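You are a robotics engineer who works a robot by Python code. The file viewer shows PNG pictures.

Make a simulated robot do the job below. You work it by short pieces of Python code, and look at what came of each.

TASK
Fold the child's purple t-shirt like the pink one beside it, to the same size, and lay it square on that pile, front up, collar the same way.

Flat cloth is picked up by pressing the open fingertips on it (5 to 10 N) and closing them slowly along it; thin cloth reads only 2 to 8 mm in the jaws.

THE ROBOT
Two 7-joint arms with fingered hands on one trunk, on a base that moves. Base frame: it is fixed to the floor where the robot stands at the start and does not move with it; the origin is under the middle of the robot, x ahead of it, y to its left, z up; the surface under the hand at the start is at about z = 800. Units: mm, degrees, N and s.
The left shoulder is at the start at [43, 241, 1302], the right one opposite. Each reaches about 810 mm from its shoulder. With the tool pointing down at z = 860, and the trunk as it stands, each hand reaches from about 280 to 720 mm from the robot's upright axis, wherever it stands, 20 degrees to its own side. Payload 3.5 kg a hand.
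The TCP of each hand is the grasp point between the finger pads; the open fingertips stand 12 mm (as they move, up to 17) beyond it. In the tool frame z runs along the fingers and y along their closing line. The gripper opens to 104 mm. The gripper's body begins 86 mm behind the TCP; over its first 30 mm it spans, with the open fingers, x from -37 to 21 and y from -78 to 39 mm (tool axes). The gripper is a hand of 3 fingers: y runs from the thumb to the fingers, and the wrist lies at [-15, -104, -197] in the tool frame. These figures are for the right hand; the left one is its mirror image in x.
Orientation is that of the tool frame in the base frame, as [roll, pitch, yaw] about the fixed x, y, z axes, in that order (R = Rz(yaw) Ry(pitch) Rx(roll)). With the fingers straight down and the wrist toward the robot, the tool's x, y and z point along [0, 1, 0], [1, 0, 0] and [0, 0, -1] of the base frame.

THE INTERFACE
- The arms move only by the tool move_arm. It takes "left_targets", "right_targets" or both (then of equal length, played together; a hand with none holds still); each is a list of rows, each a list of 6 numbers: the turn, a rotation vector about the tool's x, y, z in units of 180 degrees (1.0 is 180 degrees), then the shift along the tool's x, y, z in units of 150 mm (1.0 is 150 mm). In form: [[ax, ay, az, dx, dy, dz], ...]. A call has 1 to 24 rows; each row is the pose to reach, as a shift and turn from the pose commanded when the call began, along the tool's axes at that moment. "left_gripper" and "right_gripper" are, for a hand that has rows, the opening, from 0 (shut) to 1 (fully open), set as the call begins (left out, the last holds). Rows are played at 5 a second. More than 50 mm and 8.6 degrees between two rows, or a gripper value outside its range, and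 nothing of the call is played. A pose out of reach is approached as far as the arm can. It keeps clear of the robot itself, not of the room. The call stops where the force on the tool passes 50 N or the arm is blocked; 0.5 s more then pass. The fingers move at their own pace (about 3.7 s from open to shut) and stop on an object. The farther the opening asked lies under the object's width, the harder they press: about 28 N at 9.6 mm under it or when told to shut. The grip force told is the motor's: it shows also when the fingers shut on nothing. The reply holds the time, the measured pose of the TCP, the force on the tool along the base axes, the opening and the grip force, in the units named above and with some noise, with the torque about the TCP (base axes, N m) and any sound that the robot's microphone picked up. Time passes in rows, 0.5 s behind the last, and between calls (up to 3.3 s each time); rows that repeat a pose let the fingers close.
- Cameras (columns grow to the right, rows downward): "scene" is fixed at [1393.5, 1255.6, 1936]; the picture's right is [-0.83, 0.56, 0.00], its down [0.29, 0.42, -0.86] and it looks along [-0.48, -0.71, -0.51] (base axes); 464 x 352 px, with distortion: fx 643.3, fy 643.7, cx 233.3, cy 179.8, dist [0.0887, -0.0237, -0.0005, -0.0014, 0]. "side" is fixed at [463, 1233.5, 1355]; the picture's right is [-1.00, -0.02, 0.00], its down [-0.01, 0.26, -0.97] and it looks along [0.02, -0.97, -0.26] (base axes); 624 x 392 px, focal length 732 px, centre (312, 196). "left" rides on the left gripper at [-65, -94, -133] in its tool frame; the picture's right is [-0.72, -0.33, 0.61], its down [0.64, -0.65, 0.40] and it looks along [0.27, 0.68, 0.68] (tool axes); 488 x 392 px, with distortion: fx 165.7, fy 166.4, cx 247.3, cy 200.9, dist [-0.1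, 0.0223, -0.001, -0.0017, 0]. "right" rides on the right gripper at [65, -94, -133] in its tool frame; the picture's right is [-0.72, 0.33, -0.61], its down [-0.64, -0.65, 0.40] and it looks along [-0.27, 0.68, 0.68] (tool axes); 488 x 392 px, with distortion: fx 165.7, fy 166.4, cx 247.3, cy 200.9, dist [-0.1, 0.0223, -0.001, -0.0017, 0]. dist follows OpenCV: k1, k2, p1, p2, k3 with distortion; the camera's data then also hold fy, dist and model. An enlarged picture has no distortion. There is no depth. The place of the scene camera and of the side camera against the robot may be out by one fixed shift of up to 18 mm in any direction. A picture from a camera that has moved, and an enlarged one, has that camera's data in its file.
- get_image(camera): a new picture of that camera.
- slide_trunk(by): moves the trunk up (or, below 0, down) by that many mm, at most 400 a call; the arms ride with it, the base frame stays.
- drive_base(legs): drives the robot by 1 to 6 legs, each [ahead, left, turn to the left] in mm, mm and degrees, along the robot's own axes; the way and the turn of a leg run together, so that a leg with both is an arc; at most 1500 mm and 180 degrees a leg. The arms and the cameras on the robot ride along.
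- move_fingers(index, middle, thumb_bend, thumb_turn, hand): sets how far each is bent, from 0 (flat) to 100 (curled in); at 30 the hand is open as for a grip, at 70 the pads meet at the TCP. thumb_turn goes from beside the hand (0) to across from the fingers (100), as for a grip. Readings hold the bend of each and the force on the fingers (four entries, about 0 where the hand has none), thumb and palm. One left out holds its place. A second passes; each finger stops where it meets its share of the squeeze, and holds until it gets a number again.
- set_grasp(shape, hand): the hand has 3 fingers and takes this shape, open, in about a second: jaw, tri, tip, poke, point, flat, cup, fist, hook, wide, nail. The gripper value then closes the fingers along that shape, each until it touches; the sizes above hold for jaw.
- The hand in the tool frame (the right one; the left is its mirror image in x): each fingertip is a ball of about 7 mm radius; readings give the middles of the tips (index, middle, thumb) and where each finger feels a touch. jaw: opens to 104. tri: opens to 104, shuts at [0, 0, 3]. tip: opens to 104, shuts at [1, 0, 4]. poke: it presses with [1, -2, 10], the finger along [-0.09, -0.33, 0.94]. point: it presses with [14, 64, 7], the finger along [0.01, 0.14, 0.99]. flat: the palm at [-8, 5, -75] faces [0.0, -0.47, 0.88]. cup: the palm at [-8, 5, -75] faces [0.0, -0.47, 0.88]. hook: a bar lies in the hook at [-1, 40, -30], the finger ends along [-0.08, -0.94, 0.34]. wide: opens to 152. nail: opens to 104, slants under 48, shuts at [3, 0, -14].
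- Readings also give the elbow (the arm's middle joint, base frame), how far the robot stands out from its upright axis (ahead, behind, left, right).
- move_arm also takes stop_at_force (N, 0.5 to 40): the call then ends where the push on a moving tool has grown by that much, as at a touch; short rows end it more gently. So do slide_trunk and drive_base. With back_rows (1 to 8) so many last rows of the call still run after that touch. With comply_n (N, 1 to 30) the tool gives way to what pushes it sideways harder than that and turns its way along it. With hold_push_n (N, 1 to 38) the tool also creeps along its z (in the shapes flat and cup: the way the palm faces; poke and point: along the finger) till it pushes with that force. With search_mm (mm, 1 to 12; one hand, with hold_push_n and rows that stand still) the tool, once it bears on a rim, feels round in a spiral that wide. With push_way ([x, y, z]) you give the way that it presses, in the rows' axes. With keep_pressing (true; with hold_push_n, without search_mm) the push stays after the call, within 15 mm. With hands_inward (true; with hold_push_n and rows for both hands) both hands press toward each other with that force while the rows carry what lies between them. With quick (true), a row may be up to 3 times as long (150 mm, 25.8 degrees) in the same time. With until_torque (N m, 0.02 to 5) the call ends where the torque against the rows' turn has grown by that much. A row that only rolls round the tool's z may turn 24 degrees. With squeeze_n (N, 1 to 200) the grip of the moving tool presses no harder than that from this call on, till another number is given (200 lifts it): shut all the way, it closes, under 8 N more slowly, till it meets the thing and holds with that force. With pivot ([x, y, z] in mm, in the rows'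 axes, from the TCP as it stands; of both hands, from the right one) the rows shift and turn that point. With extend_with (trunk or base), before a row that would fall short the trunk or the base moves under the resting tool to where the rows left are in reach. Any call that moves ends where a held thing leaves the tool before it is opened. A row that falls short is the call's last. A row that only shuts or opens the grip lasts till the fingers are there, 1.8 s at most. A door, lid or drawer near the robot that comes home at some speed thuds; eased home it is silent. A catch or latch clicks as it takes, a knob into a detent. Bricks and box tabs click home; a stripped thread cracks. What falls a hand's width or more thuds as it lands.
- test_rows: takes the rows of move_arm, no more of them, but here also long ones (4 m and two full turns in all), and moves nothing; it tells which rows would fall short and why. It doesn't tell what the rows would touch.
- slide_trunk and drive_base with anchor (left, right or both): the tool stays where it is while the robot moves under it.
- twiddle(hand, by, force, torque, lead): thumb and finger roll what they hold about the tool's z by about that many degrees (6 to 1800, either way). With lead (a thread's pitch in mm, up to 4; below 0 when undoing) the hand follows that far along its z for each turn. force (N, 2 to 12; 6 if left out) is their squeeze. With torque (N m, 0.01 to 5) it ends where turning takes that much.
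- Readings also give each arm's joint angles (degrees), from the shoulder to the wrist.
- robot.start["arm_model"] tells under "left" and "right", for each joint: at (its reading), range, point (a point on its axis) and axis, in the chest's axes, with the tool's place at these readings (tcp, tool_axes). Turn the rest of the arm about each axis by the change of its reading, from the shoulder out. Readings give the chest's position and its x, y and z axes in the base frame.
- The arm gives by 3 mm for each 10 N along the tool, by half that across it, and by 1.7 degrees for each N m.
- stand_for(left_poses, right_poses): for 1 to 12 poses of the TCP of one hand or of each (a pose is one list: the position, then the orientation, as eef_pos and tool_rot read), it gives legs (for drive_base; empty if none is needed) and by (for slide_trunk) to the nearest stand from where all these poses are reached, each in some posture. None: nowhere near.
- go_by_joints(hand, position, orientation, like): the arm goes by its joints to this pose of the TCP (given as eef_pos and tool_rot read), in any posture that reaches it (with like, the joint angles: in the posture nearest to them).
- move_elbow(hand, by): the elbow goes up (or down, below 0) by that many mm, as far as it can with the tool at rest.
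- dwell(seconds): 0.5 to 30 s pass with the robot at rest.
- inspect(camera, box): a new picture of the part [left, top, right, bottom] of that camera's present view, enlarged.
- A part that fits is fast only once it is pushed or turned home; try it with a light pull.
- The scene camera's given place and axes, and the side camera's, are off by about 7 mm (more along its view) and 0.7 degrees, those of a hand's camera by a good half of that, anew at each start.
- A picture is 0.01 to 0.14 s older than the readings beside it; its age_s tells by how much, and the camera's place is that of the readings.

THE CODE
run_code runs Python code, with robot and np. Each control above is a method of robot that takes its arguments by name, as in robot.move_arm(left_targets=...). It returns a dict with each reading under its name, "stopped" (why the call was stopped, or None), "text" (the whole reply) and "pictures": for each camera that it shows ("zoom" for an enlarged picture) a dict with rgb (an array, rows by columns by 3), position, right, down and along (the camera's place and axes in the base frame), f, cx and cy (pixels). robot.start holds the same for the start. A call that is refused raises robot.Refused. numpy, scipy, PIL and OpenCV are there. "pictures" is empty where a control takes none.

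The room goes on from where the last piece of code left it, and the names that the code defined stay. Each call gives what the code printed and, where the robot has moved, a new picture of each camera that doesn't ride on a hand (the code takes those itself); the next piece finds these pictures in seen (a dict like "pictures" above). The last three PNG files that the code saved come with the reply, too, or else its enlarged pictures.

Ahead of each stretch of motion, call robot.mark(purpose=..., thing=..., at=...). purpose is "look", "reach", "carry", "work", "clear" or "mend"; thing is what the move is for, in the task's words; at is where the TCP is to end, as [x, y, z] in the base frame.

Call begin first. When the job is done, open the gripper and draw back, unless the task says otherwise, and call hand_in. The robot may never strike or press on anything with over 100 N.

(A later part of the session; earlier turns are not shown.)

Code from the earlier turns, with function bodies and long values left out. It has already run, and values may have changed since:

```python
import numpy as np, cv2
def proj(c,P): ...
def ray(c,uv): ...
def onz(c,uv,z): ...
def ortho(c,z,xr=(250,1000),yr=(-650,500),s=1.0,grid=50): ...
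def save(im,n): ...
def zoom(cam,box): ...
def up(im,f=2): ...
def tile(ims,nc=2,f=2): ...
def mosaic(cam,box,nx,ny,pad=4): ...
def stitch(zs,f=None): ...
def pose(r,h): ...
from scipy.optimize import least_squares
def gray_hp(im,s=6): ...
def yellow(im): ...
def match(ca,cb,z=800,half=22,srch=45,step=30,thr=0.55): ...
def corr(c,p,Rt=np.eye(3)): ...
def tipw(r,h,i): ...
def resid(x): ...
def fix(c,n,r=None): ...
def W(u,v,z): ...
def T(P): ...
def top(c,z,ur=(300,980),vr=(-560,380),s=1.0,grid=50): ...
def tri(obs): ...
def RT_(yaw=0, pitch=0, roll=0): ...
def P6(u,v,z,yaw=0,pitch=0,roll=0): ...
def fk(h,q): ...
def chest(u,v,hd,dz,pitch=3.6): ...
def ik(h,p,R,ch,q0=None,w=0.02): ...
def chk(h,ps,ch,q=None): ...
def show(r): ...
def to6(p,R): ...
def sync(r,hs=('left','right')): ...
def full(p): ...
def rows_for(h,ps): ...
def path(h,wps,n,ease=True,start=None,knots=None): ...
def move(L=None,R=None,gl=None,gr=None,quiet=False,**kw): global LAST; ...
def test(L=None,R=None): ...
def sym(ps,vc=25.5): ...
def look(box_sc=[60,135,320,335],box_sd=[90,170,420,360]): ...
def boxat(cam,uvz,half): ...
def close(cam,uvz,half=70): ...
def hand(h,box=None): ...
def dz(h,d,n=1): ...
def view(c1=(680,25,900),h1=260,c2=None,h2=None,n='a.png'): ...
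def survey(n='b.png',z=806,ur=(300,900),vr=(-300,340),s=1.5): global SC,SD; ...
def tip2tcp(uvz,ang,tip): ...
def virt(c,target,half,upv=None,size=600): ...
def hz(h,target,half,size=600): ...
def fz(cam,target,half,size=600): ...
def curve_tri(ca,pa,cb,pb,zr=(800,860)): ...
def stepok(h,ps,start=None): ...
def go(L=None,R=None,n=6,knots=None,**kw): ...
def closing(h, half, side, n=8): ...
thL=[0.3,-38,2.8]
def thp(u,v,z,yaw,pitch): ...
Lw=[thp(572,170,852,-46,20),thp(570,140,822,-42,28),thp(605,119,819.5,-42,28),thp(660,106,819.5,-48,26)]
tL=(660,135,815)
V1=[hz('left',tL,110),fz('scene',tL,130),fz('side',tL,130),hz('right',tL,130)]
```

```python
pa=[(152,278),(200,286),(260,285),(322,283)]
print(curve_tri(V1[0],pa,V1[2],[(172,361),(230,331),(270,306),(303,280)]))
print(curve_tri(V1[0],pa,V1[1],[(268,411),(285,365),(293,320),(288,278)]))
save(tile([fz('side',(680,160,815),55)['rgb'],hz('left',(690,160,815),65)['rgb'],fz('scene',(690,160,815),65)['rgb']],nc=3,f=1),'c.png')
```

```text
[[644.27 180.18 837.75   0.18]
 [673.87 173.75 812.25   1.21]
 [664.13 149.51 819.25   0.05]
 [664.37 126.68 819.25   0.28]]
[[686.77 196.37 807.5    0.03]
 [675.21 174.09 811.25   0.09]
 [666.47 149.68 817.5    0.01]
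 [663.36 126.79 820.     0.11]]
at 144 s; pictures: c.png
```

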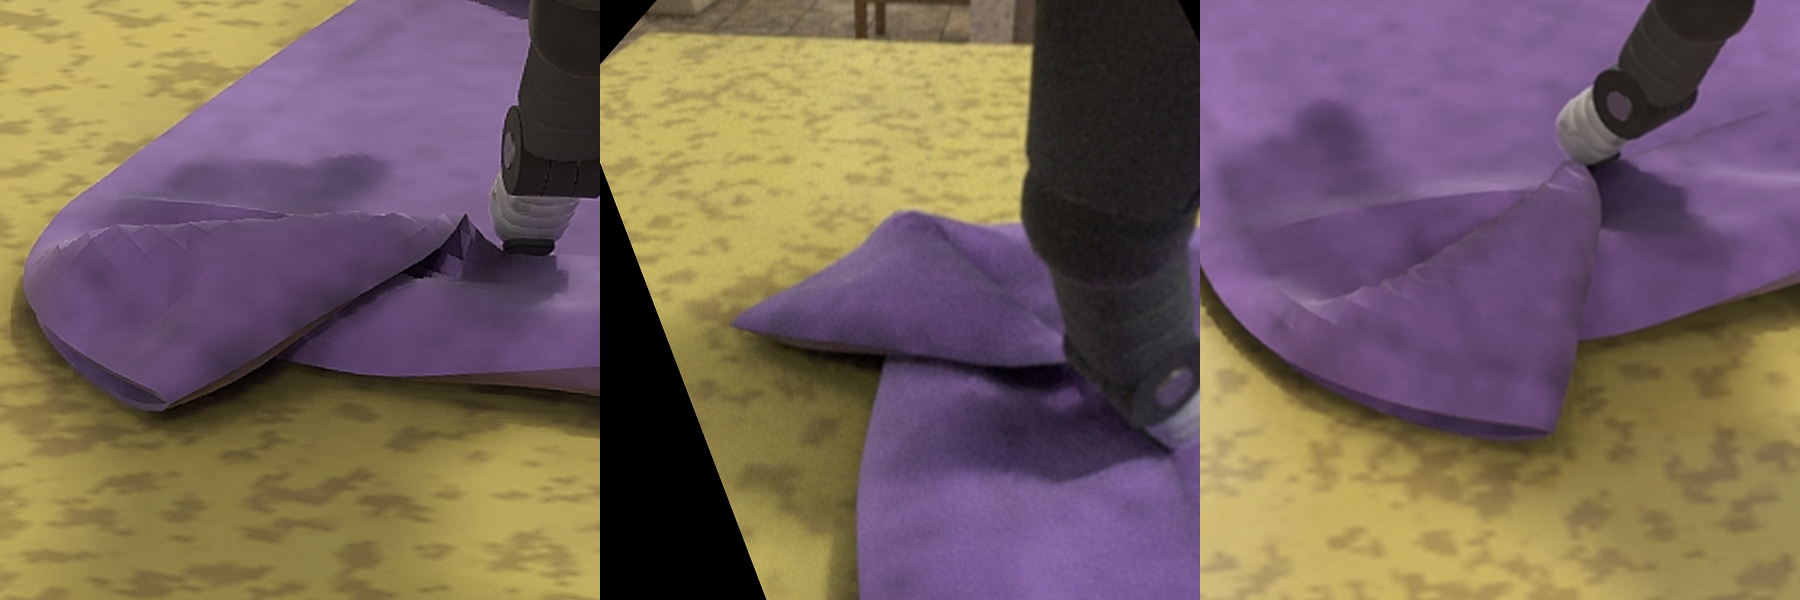

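```python
robot.mark(purpose='work',thing="fold in the left hem corner of the purple t-shirt",at=W(*thp(760,104,820,-45,24)[:3]).tolist())
Lw=[thp(645,122,828,-40,27),thp(640,143,823,-32,28),thp(660,143,818.5,-30,28),thp(695,138,819,-33,28),thp(730,123,820,-39,26),thp(760,104,820.5,-45,24)]
test(Lw)
r=go(Lw,n=17)
tL=(700,135,815)
V1=[hz('left',tL,110),fz('scene',tL,130),fz('side',tL,130),hz('right',tL,130)]
save(tile([v['rgb'] for v in V1],nc=2,f=1),'c.png')
```

```text
every row is in reach
left fingertips at the last pose, as now bent (base frame): [[788.0, -180.0, 849.0], [802.0, -172.0, 849.0], [759.0, -115.0, 819.0]]
t 147.4 stopped None
left uvz [784.8  80.7 837.2] F [-0.8  0.7  0.7] w 61.4 gf 0.1 ff [0.0, 0.0, 0.1, 0.0, 0.0, 0.1] q [ 54.  16. -47.  58.  74. -31. -38.]
    tips [[805.7, 50.8, 849.4], [817.8, 62.4, 849.3], [760.5, 105.1, 818.7]] elbow [ 414.  322. 1011.]
right uvz [629.5 -91.2 883. ] F [-1.8  0.2  0.6] w 29.9 gf 0.1 ff [0.0, 0.1, 0.0, 0.1, 0.1, 0.0] q [ 50.  37. -50. 104.  57. -62.  -2.]
    tips [[638.4, -69.9, 880.1], [652.3, -80.3, 880.4], [615.3, -109.4, 878.6]] elbow [ 375. -388. 1026.]
base [122.   15.8] 0.2 chest [ 169.1   16.7 1203.6] pitch 7.4 [-297.0, 457.0]
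NOTE ["left joints allow a turn about the tool's z of: [30.0, 0.0]"]
at 147 s; pictures: scene, side, c.png
```

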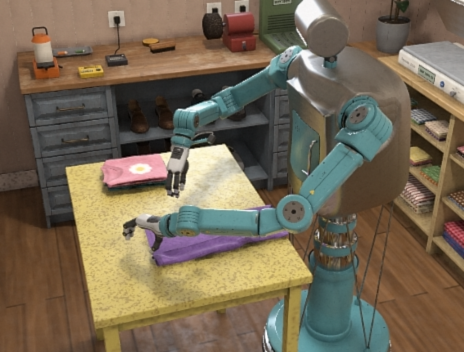

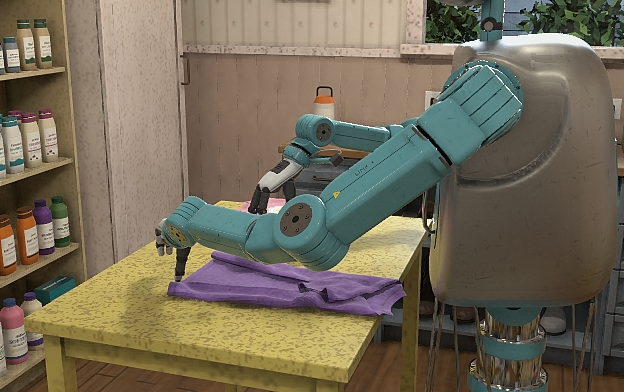

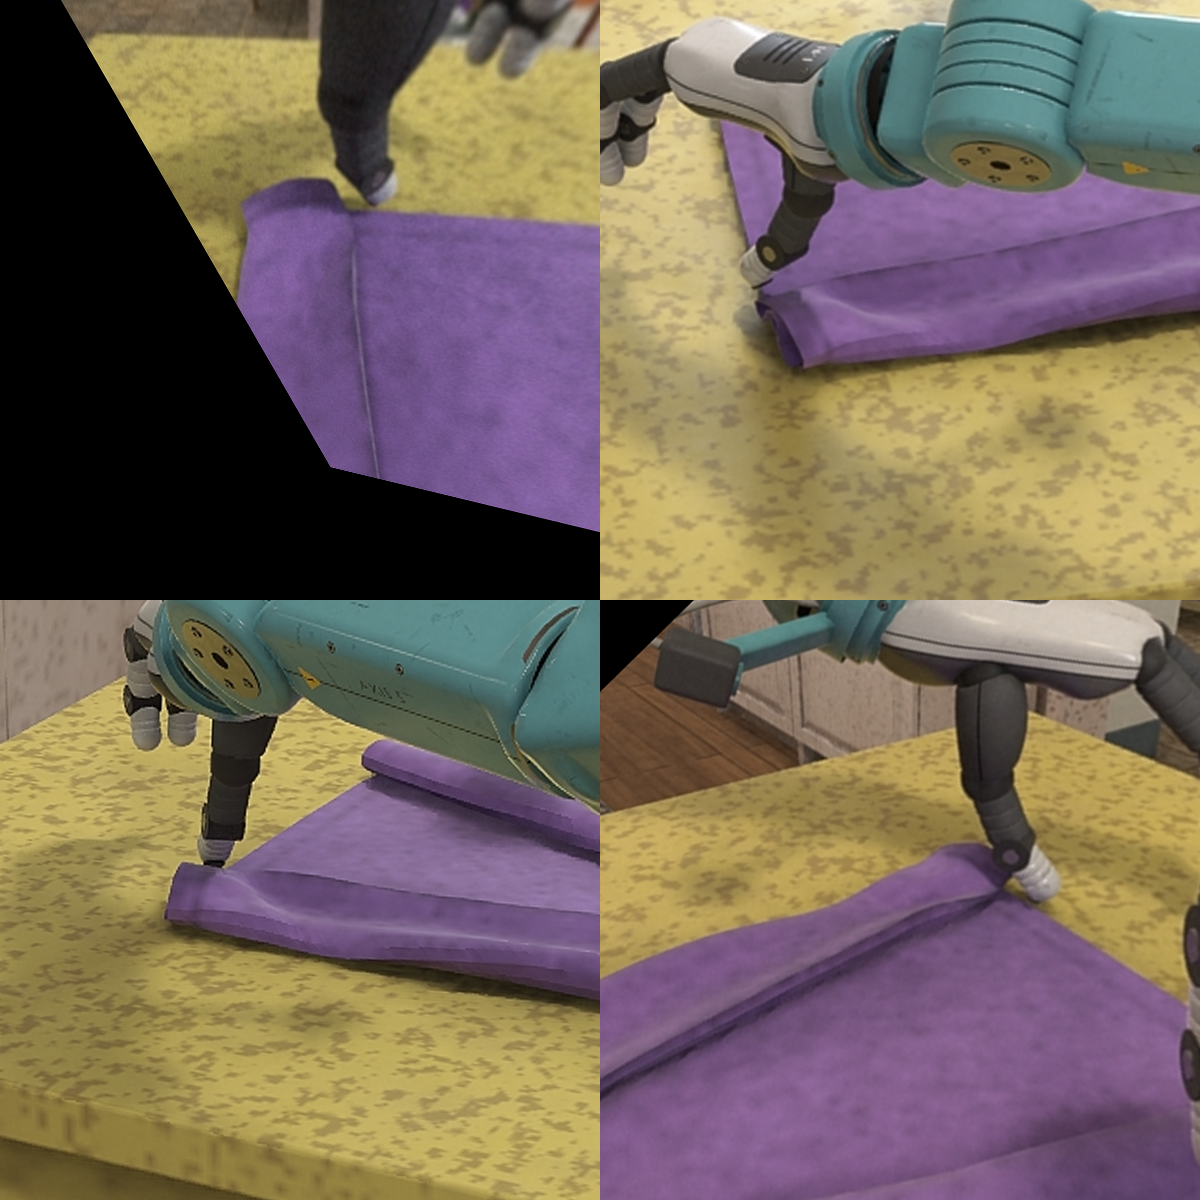

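```python
robot.mark(purpose='clear',thing="purple t-shirt",at=W(735,190,905).tolist())
r=go([(780,90,865,-46,22,0),(755,140,895,-52,14,0),(735,190,905,-58,8,0)],n=8,gl=0.36)
survey(ur=(280,860),vr=(-150,300),s=2)
save(tile([top(hand('left'),810,(280,860),(-150,300),2),top(hand('right'),810,(280,860),(-150,300),2)],f=1),'a.png')
```

```text
t 149.4 stopped None
left uvz [735.8 189.9 904.4] F [-0.3 -0.4  0.4] w 37.4 gf 0.0 ff [0.1, 0.0, 0.0, 0.0, 0.0, 0.0] q [ 62.  32. -48.  71.  82. -60. -39.]
    tips [[744.2, 165.7, 904.0], [759.5, 174.4, 903.7], [722.2, 211.0, 897.6]] elbow [ 415.  402. 1064.]
right uvz [629.5 -91.2 882.9] F [-1.7  0.3  0.8] w 29.9 gf 0.1 ff [0.0, 0.0, 0.0, 0.0, 0.1, 0.1] q [ 50.  37. -50. 104.  57. -62.  -2.]
    tips [[638.4, -69.9, 880.0], [652.3, -80.3, 880.3], [615.3, -109.4, 878.5]] elbow [ 375. -388. 1026.]
base [122.   15.8] 0.2 chest [ 169.1   16.8 1203.6] pitch 7.4 [-297.0, 457.0]
NOTE ["left joints allow a turn about the tool's z of: [40.0, -160.0]"]
at 149 s; pictures: scene, side, b.png, a.png
```

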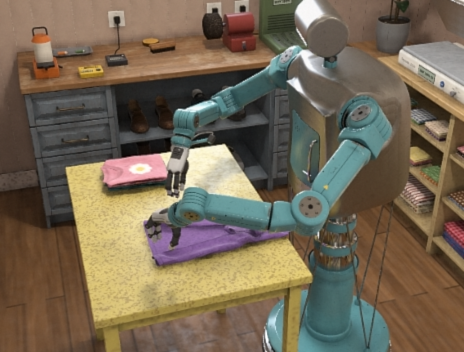

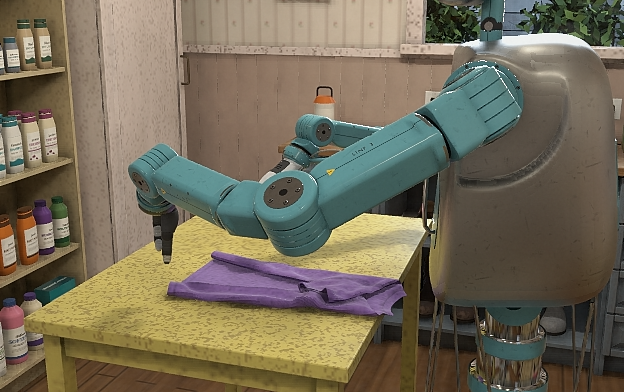

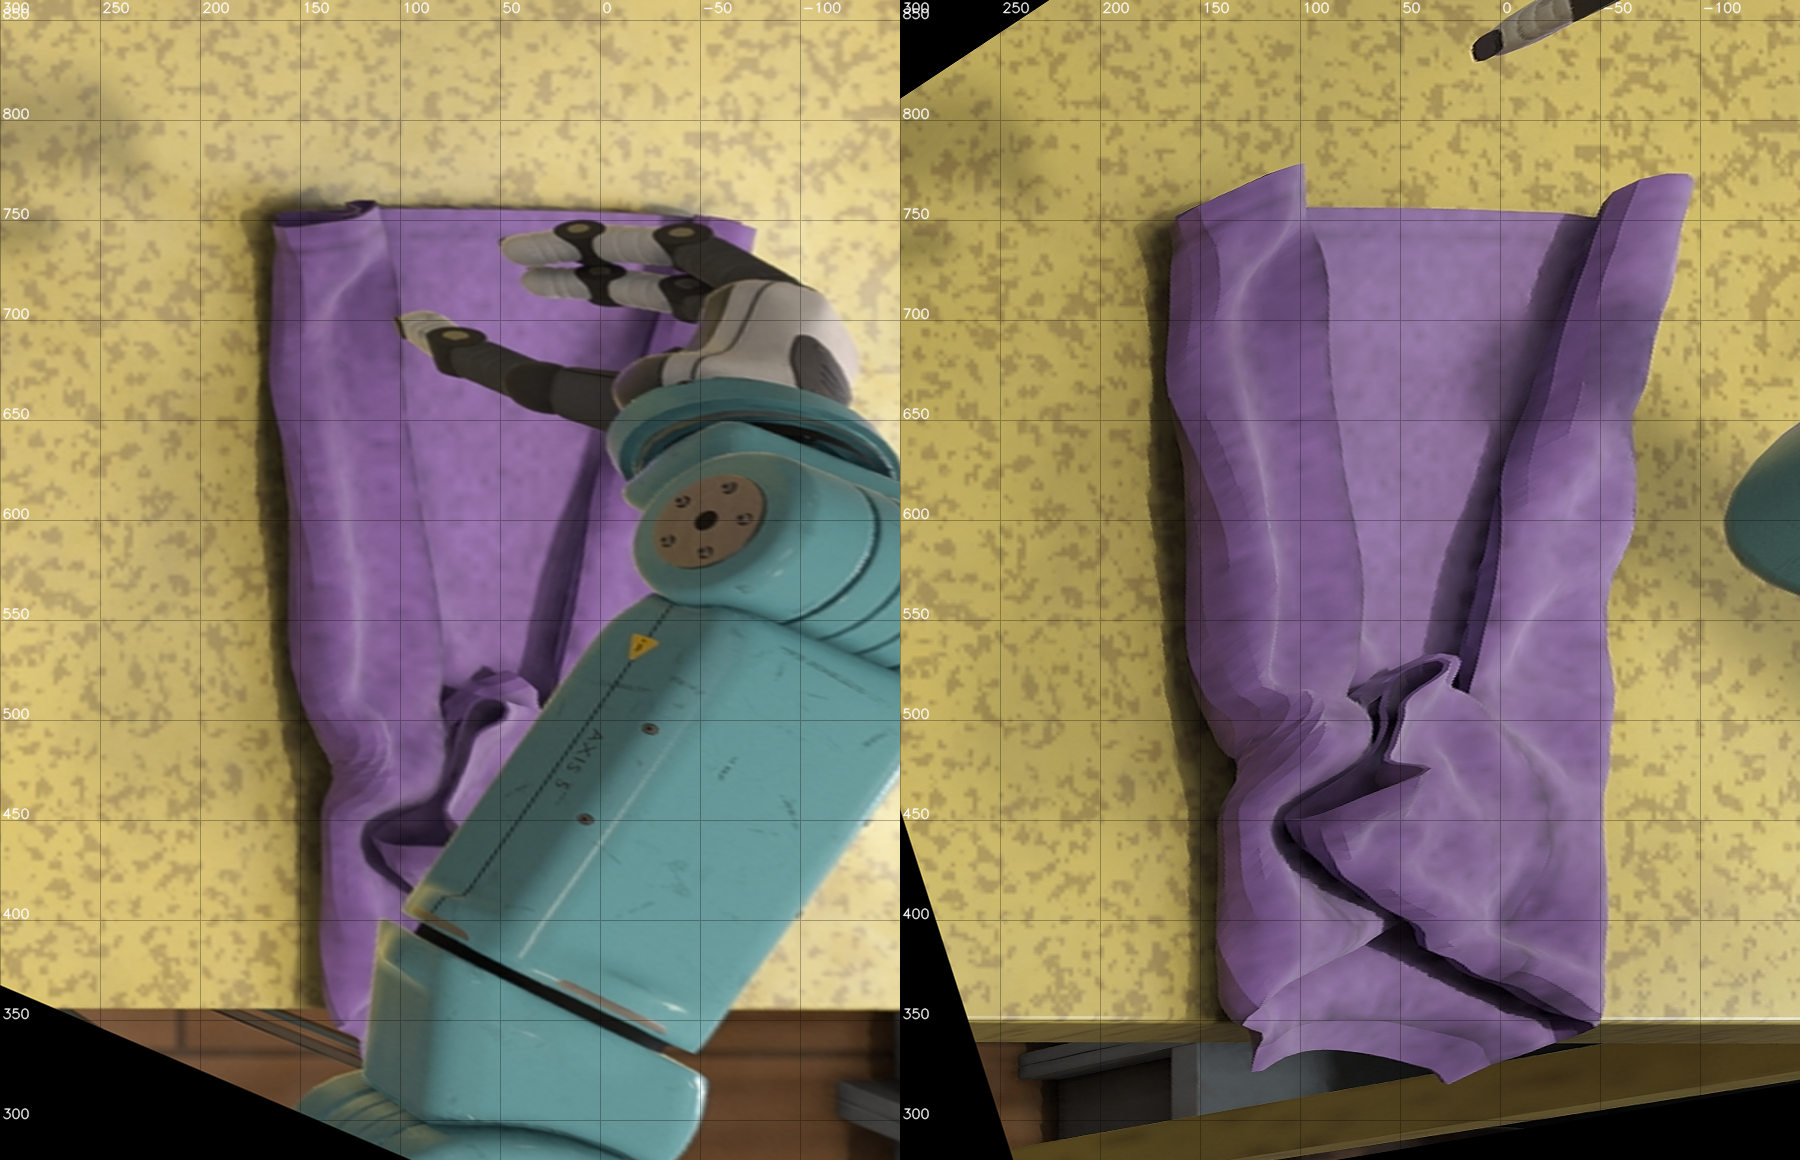

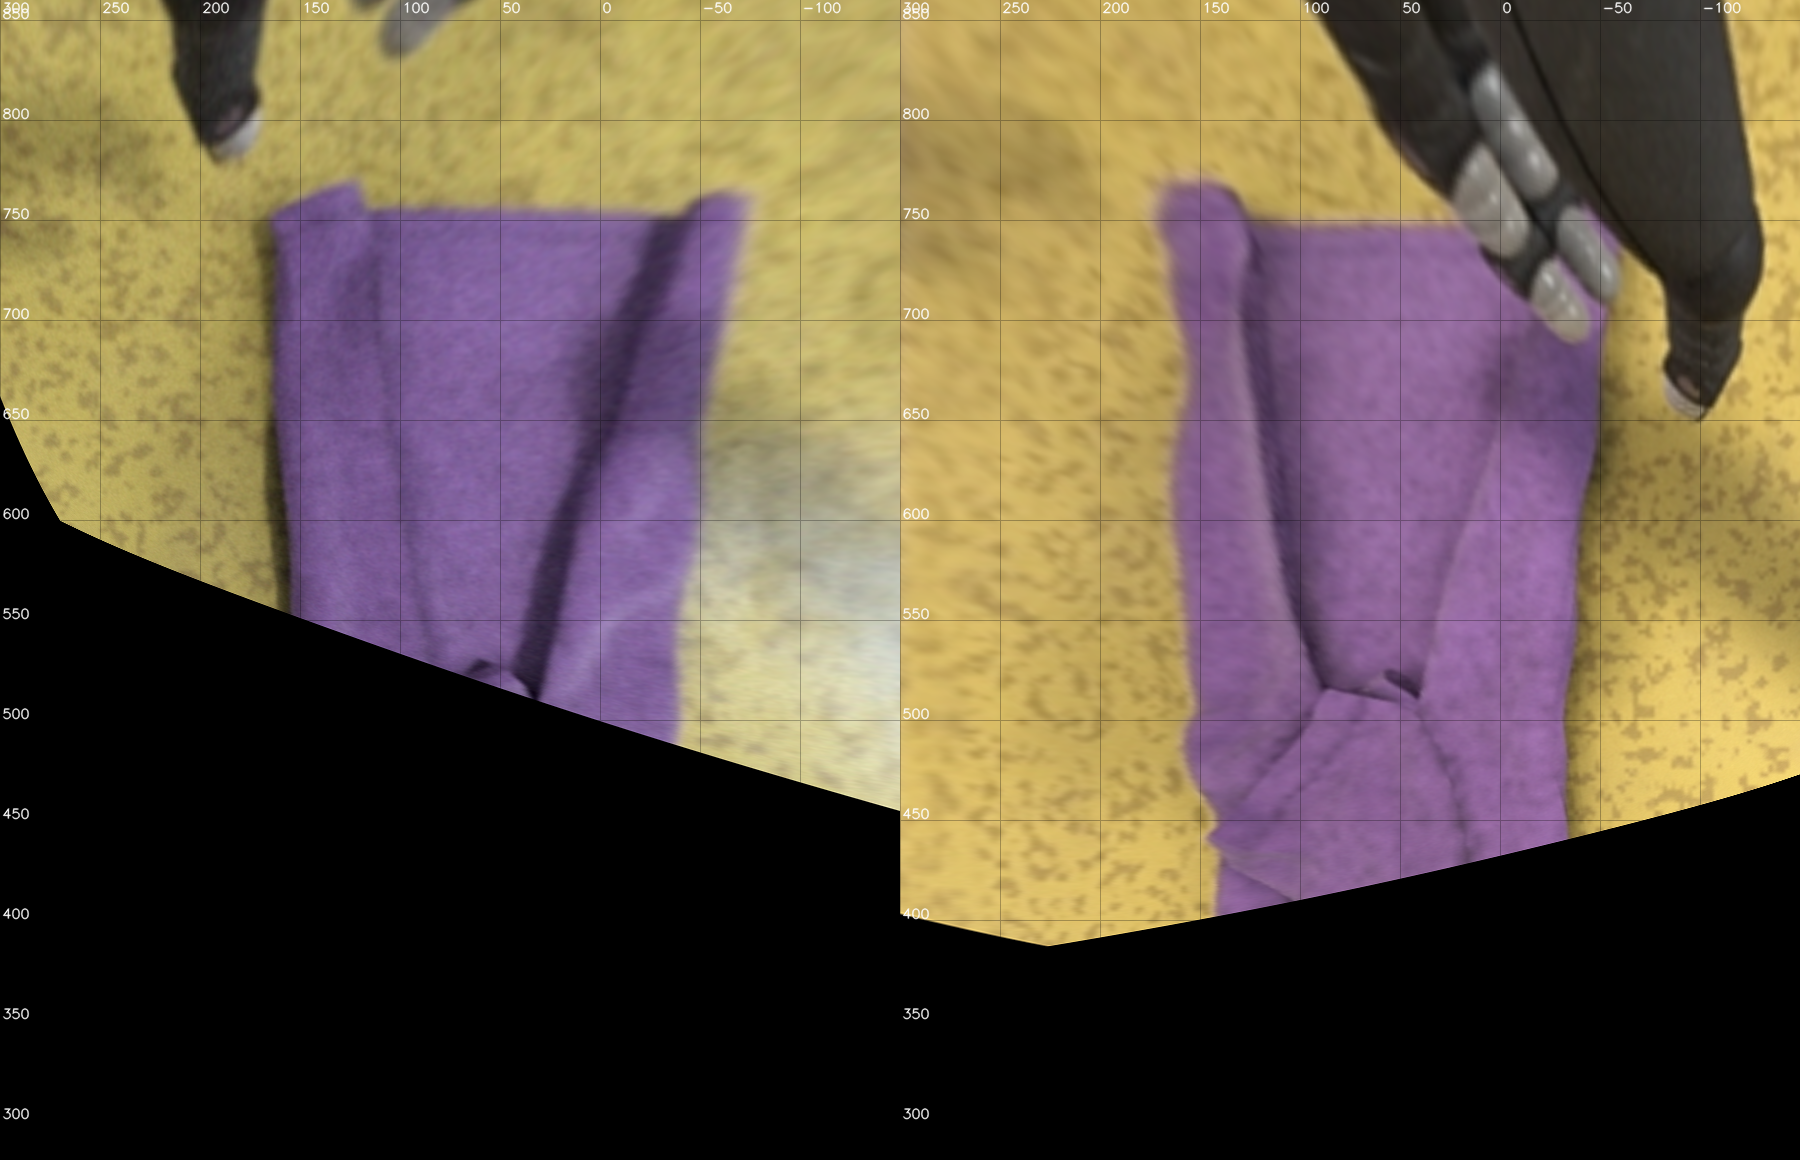

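```python
def two(h,far,near,roll,half=35.5):
    s=1 if h=='left' else -1
    m=np.array([11*s,half,4.4]); t=np.array([0.5*s,-half,3.0]); far=np.array(far,float); near=np.array(near,float)
    def f(x):
        R=RT_(x[3],x[4],roll); p=W(*x[:3]); return np.r_[T(p+R@m)-far,T(p+R@t)-near]*np.array([.1,1,1,.1,1,1])
    x=least_squares(f,np.r_[(far+near)/2,0,0]).x; return np.r_[x,roll]
def LR(vl,vr,z): return two('left',(732,vl[0],z),(661,vl[1],z),-22),two('right',(732,vr[0],z),(661,vr[1],z),22)
a0,b0=LR((153,152),(-44,-35),845); a1,b1=LR((153,152),(-44,-35),817); a2,b2=LR((114,114),(6,3),815)
print(a1,b1,a2,b2); test([a0,a1,a2],[b0,b1,b2])
robot.mark(purpose='work',thing="narrow the side folds of the purple t-shirt",at=W(*a2[:3]).tolist())
r=go([(715,170,885,-32,6,-10),a0,a1],[(665,-65,875,25,4,10),b0,b1],n=14,gl=0.55,gr=0.55)
tL=(690,140,815); tR=(690,-25,815)
V1=[hz('left',tL,80),fz('side',tL,80),hz('right',tR,80),fz('side',tR,80)]
save(tile([v['rgb'] for v in V1],nc=2,f=1),'c.png')
```

```text
[695.64 148.63 822.57  -6.57   4.21 -22.  ] [696.08 -35.56 822.57   0.17   4.21  22.  ] [695.59 110.14 820.57  -7.37   4.21 -22.  ] [695.43   8.32 820.57   9.77   4.21  22.  ]
every row is in reach
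left fingertips at the last pose, as now bent (base frame): [[720.0, -108.0, 820.0], [727.0, -94.0, 813.0], [676.0, -83.0, 814.0]]
right fingertips at the last pose, as now bent (base frame): [[693.0, -184.0, 820.0], [691.0, -200.0, 814.0], [648.0, -185.0, 815.0]]
t 152.6 stopped None
left uvz [696.9 148.7 821.5] F [-1.  -0.2  0.9] w 55.0 gf 0.1 ff [0.0, 0.0, 0.1, 0.1, 0.0, 0.0] q [ 42.  32. -47.  89.  39. -48.  40.]
    tips [[731.6, 138.1, 823.1], [733.7, 153.4, 816.6], [661.5, 152.0, 815.7]] elbow [355. 401. 992.]
right uvz [696.9 -34.4 821.8] F [-1.9 -0.4  1.3] w 55.9 gf 0.0 ff [0.0, 0.0, 0.0, 0.0, 0.1, 0.0] q [ 38.  17. -42.  89.  19. -57.  50.]
    tips [[731.9, -26.7, 822.6], [734.1, -42.6, 817.6], [661.0, -33.4, 816.0]] elbow [ 359. -293.  959.]
base [122.   15.8] 0.2 chest [ 169.1   16.8 1203.1] pitch 7.4 [-297.0, 457.0]
NOTE ["left joints allow a turn about the tool's z of: [80.0, -130.0]", "right joints allow a turn about the tool's z of: [110.0, -40.0]"]
at 153 s; pictures: scene, side, c.png
```

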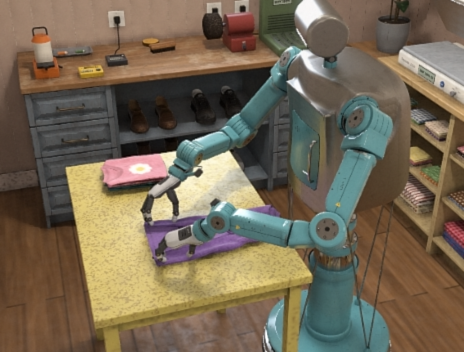

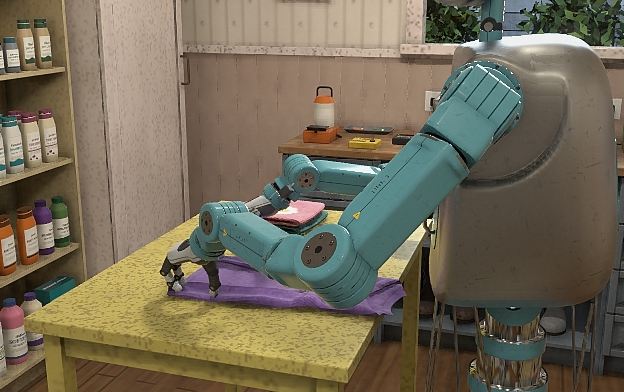

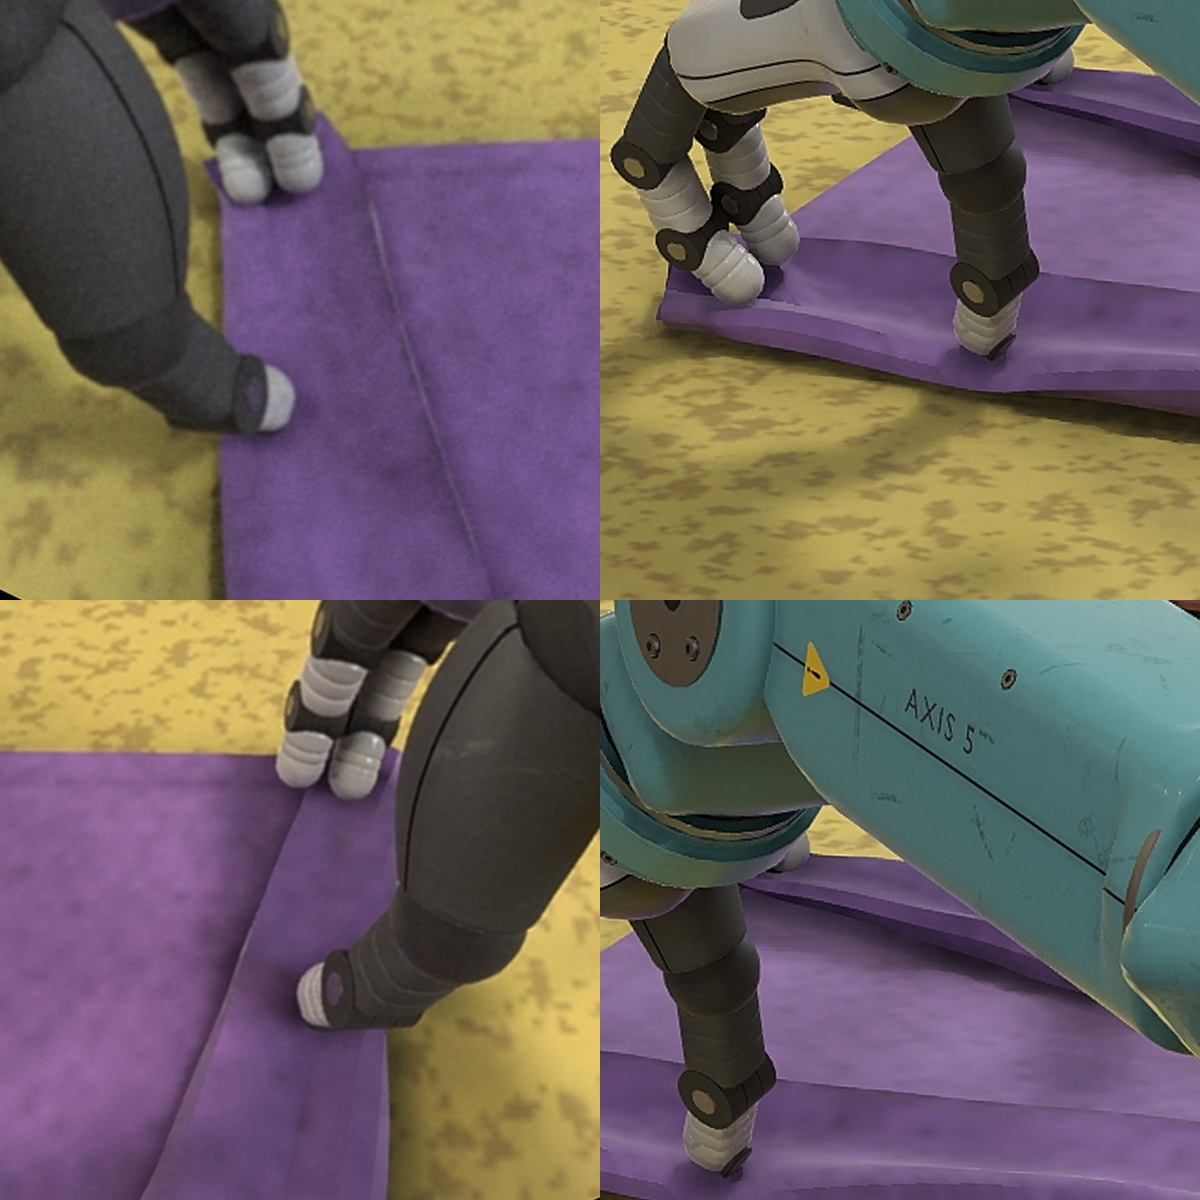

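```python
def tops(n='a.png',ur=(500,800),vr=(-100,220),s=2.4,z=808,grid=20):
    save(tile([top(hand('left'),z,ur,vr,s,grid),top(hand('right'),z,ur,vr,s,grid)],f=1),n)
am,bm=LR((133,133),(-19,-16),815.3)
r=go([am],[bm],n=4)
V1=[hz('left',tL,80),fz('side',tL,80),hz('right',tR,80),fz('scene',(690,60,815),130)]
save(tile([v['rgb'] for v in V1],nc=2,f=1),'c.png'); tops()
```

```text
t 153.9 stopped None
left uvz [696.7 129.8 819.8] F [-0.7  0.7 -0.5] w 55.0 gf 0.0 ff [0.0, 0.0, 0.1, 0.0, 0.1, 0.0] q [ 42.  30. -47.  88.  37. -49.  40.]
    tips [[731.3, 118.9, 821.3], [733.4, 134.6, 814.7], [661.4, 133.4, 814.1]] elbow [359. 389. 988.]
right uvz [696.  -12.9 820.6] F [-2.  -1.2  0.7] w 55.9 gf 0.0 ff [0.1, 0.0, 0.1, 0.1, 0.1, 0.1] q [ 40.  16. -44.  86.  23. -55.  46.]
    tips [[730.3, -2.3, 821.2], [733.8, -18.0, 816.3], [660.2, -15.0, 815.0]] elbow [ 368. -284.  963.]
base [122.   15.8] 0.2 chest [ 169.1   16.8 1203.1] pitch 7.4 [-297.0, 457.0]
NOTE ["left joints allow a turn about the tool's z of: [80.0, -120.0]", "right joints allow a turn about the tool's z of: [110.0, -90.0]"]
at 154 s; pictures: scene, side, c.png, a.png
```

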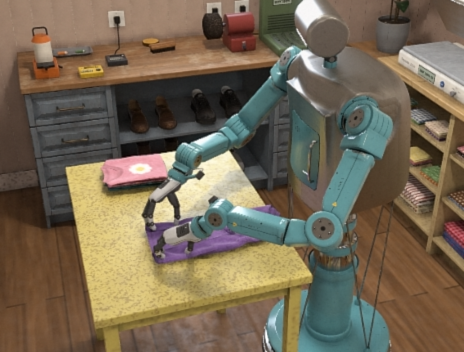

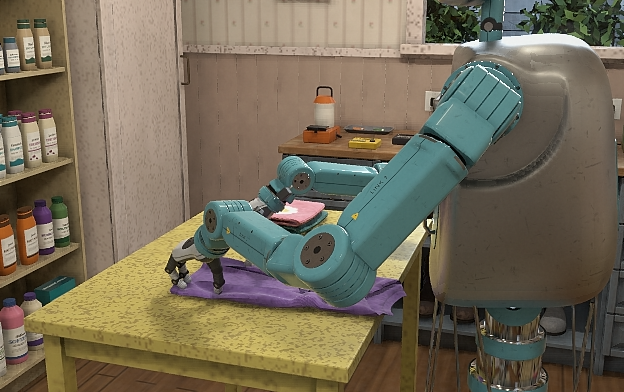

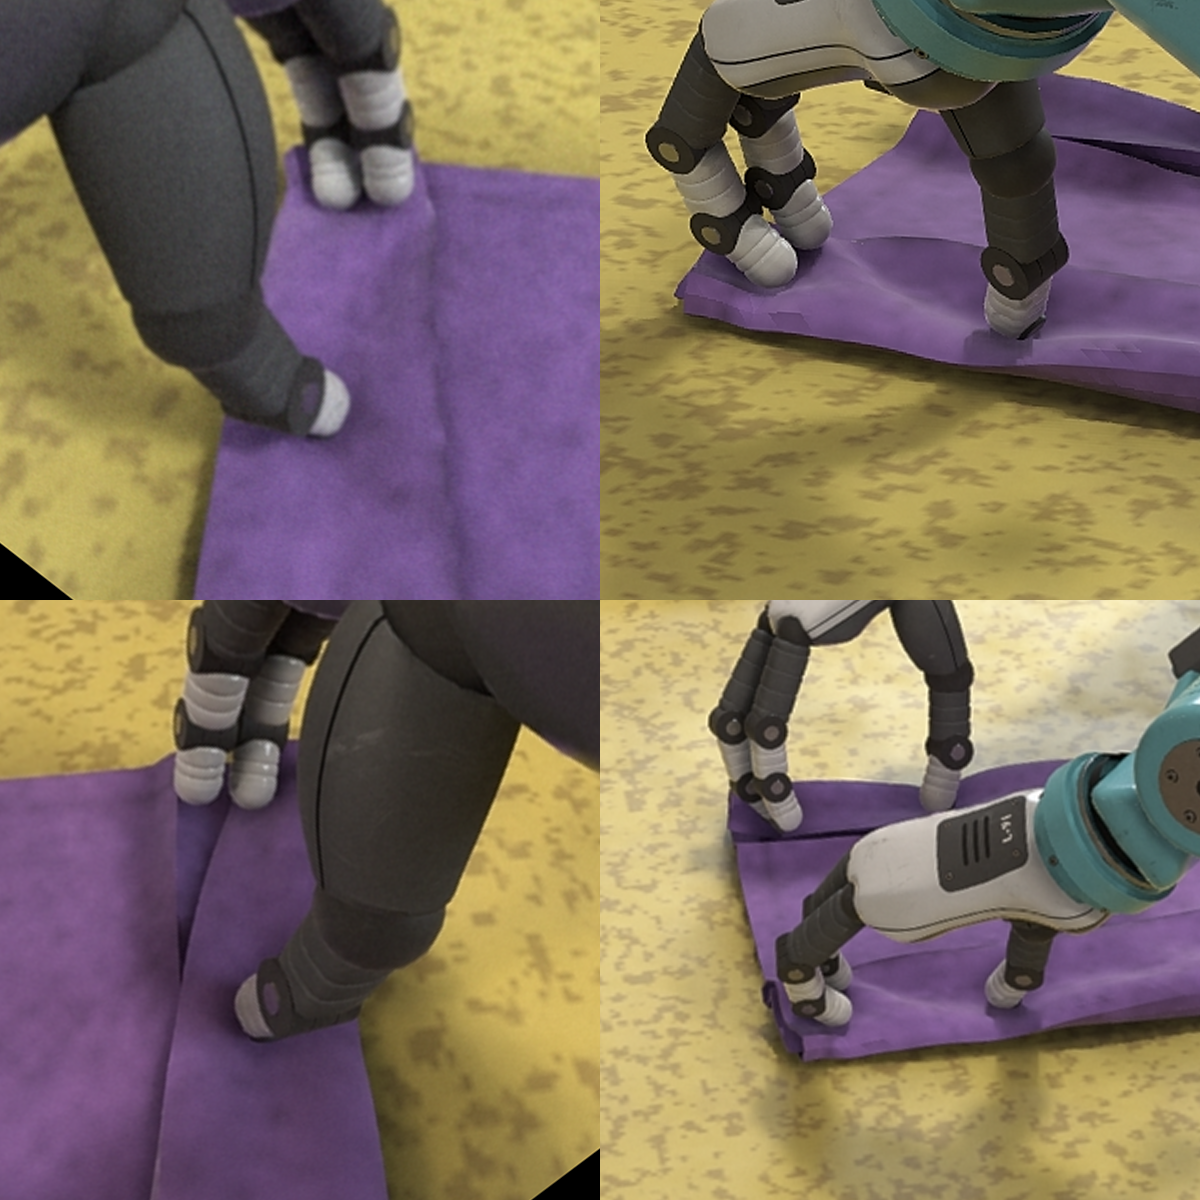

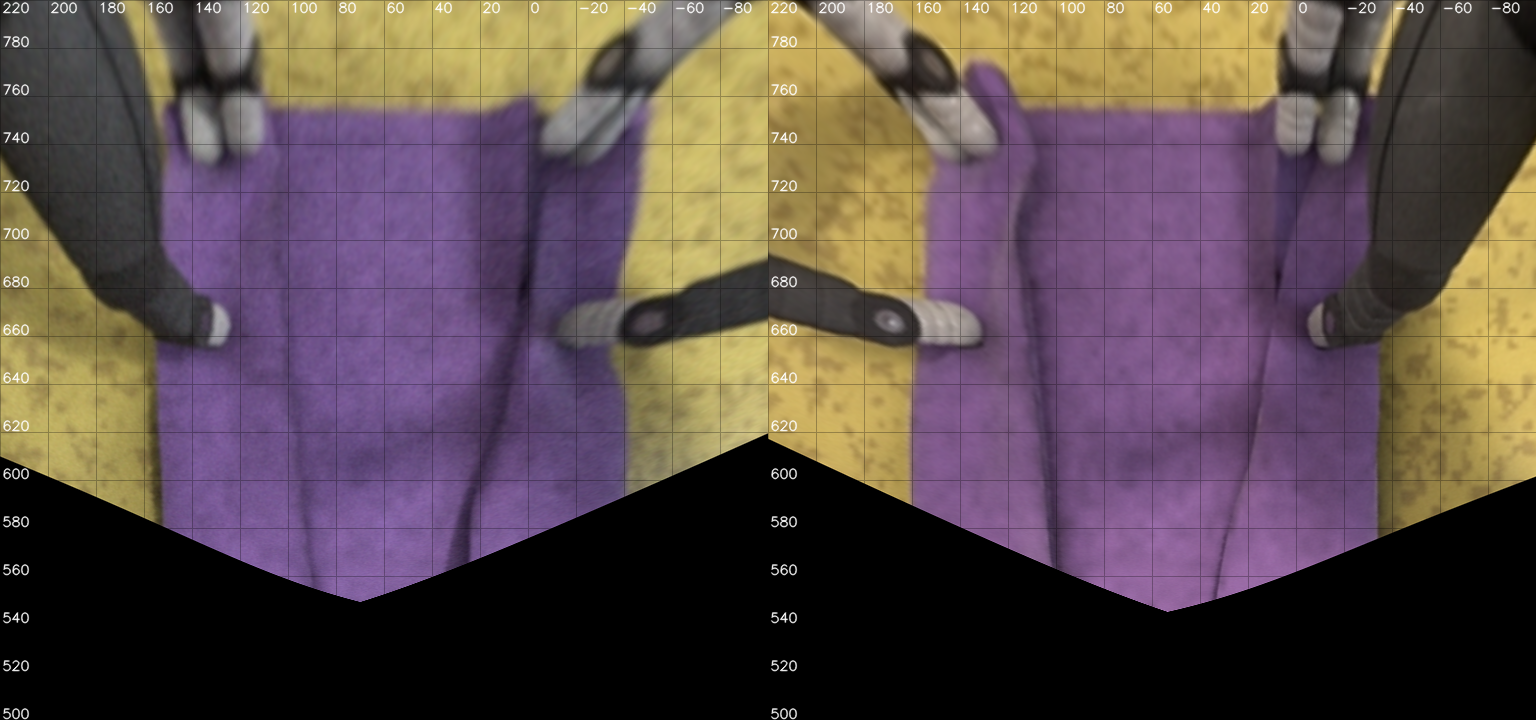

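```python
am,bm=LR((114,112),(-12,-11),815.5)
r=go([am],[bm],n=4,quiet=True); tops('b.png')
a3,b3=LR((122,120),(-20,-19),850); a4=np.array([665,160,885,-18,2,-12]); b4=np.array([665,-45,885,18,2,12])
robot.mark(purpose='clear',thing="purple t-shirt",at=W(*a4[:3]).tolist())
r=go([a3,a4],[b3,b4],n=7)
tops(ur=(440,800),s=2.4)
V1=[fz('side',(640,100,815),150),fz('scene',(640,60,815),150)]
save(tile([v['rgb'] for v in V1],nc=2,f=1.4),'c.png')
```

```text
NOTE ["left joints allow a turn about the tool's z of: [30.0, -120.0]", "right joints allow a turn about the tool's z of: [110.0, -90.0]"]
t 157.0 stopped None
left uvz [665.5 159.6 883.3] F [-0.9 -0.1 -0.4] w 55.0 gf 0.0 ff [0.0, 0.0, 0.1, 0.0, 0.1, 0.0] q [ 48.  38. -47. 102.  45. -63.  33.]
    tips [[697.6, 142.7, 882.4], [703.5, 157.9, 878.8], [631.5, 170.2, 878.7]] elbow [ 365.  425. 1022.]
right uvz [665.  -44.7 883.5] F [-1.8  0.5  0.7] w 55.9 gf 0.2 ff [0.0, 0.0, 0.0, 0.0, 0.1, 0.0] q [ 47.  24. -46. 100.  34. -70.  36.]
    tips [[696.2, -27.2, 881.5], [703.0, -42.4, 879.3], [630.5, -55.2, 879.1]] elbow [ 389. -326.  996.]
base [122.   15.8] 0.2 chest [ 169.1   16.9 1203.4] pitch 7.4 [-297.0, 457.0]
NOTE ["left joints allow a turn about the tool's z of: [110.0, -160.0]", "right joints allow a turn about the tool's z of: [140.0, -110.0]"]
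at 157 s; pictures: scene, side, b.png, a.png, c.png
```

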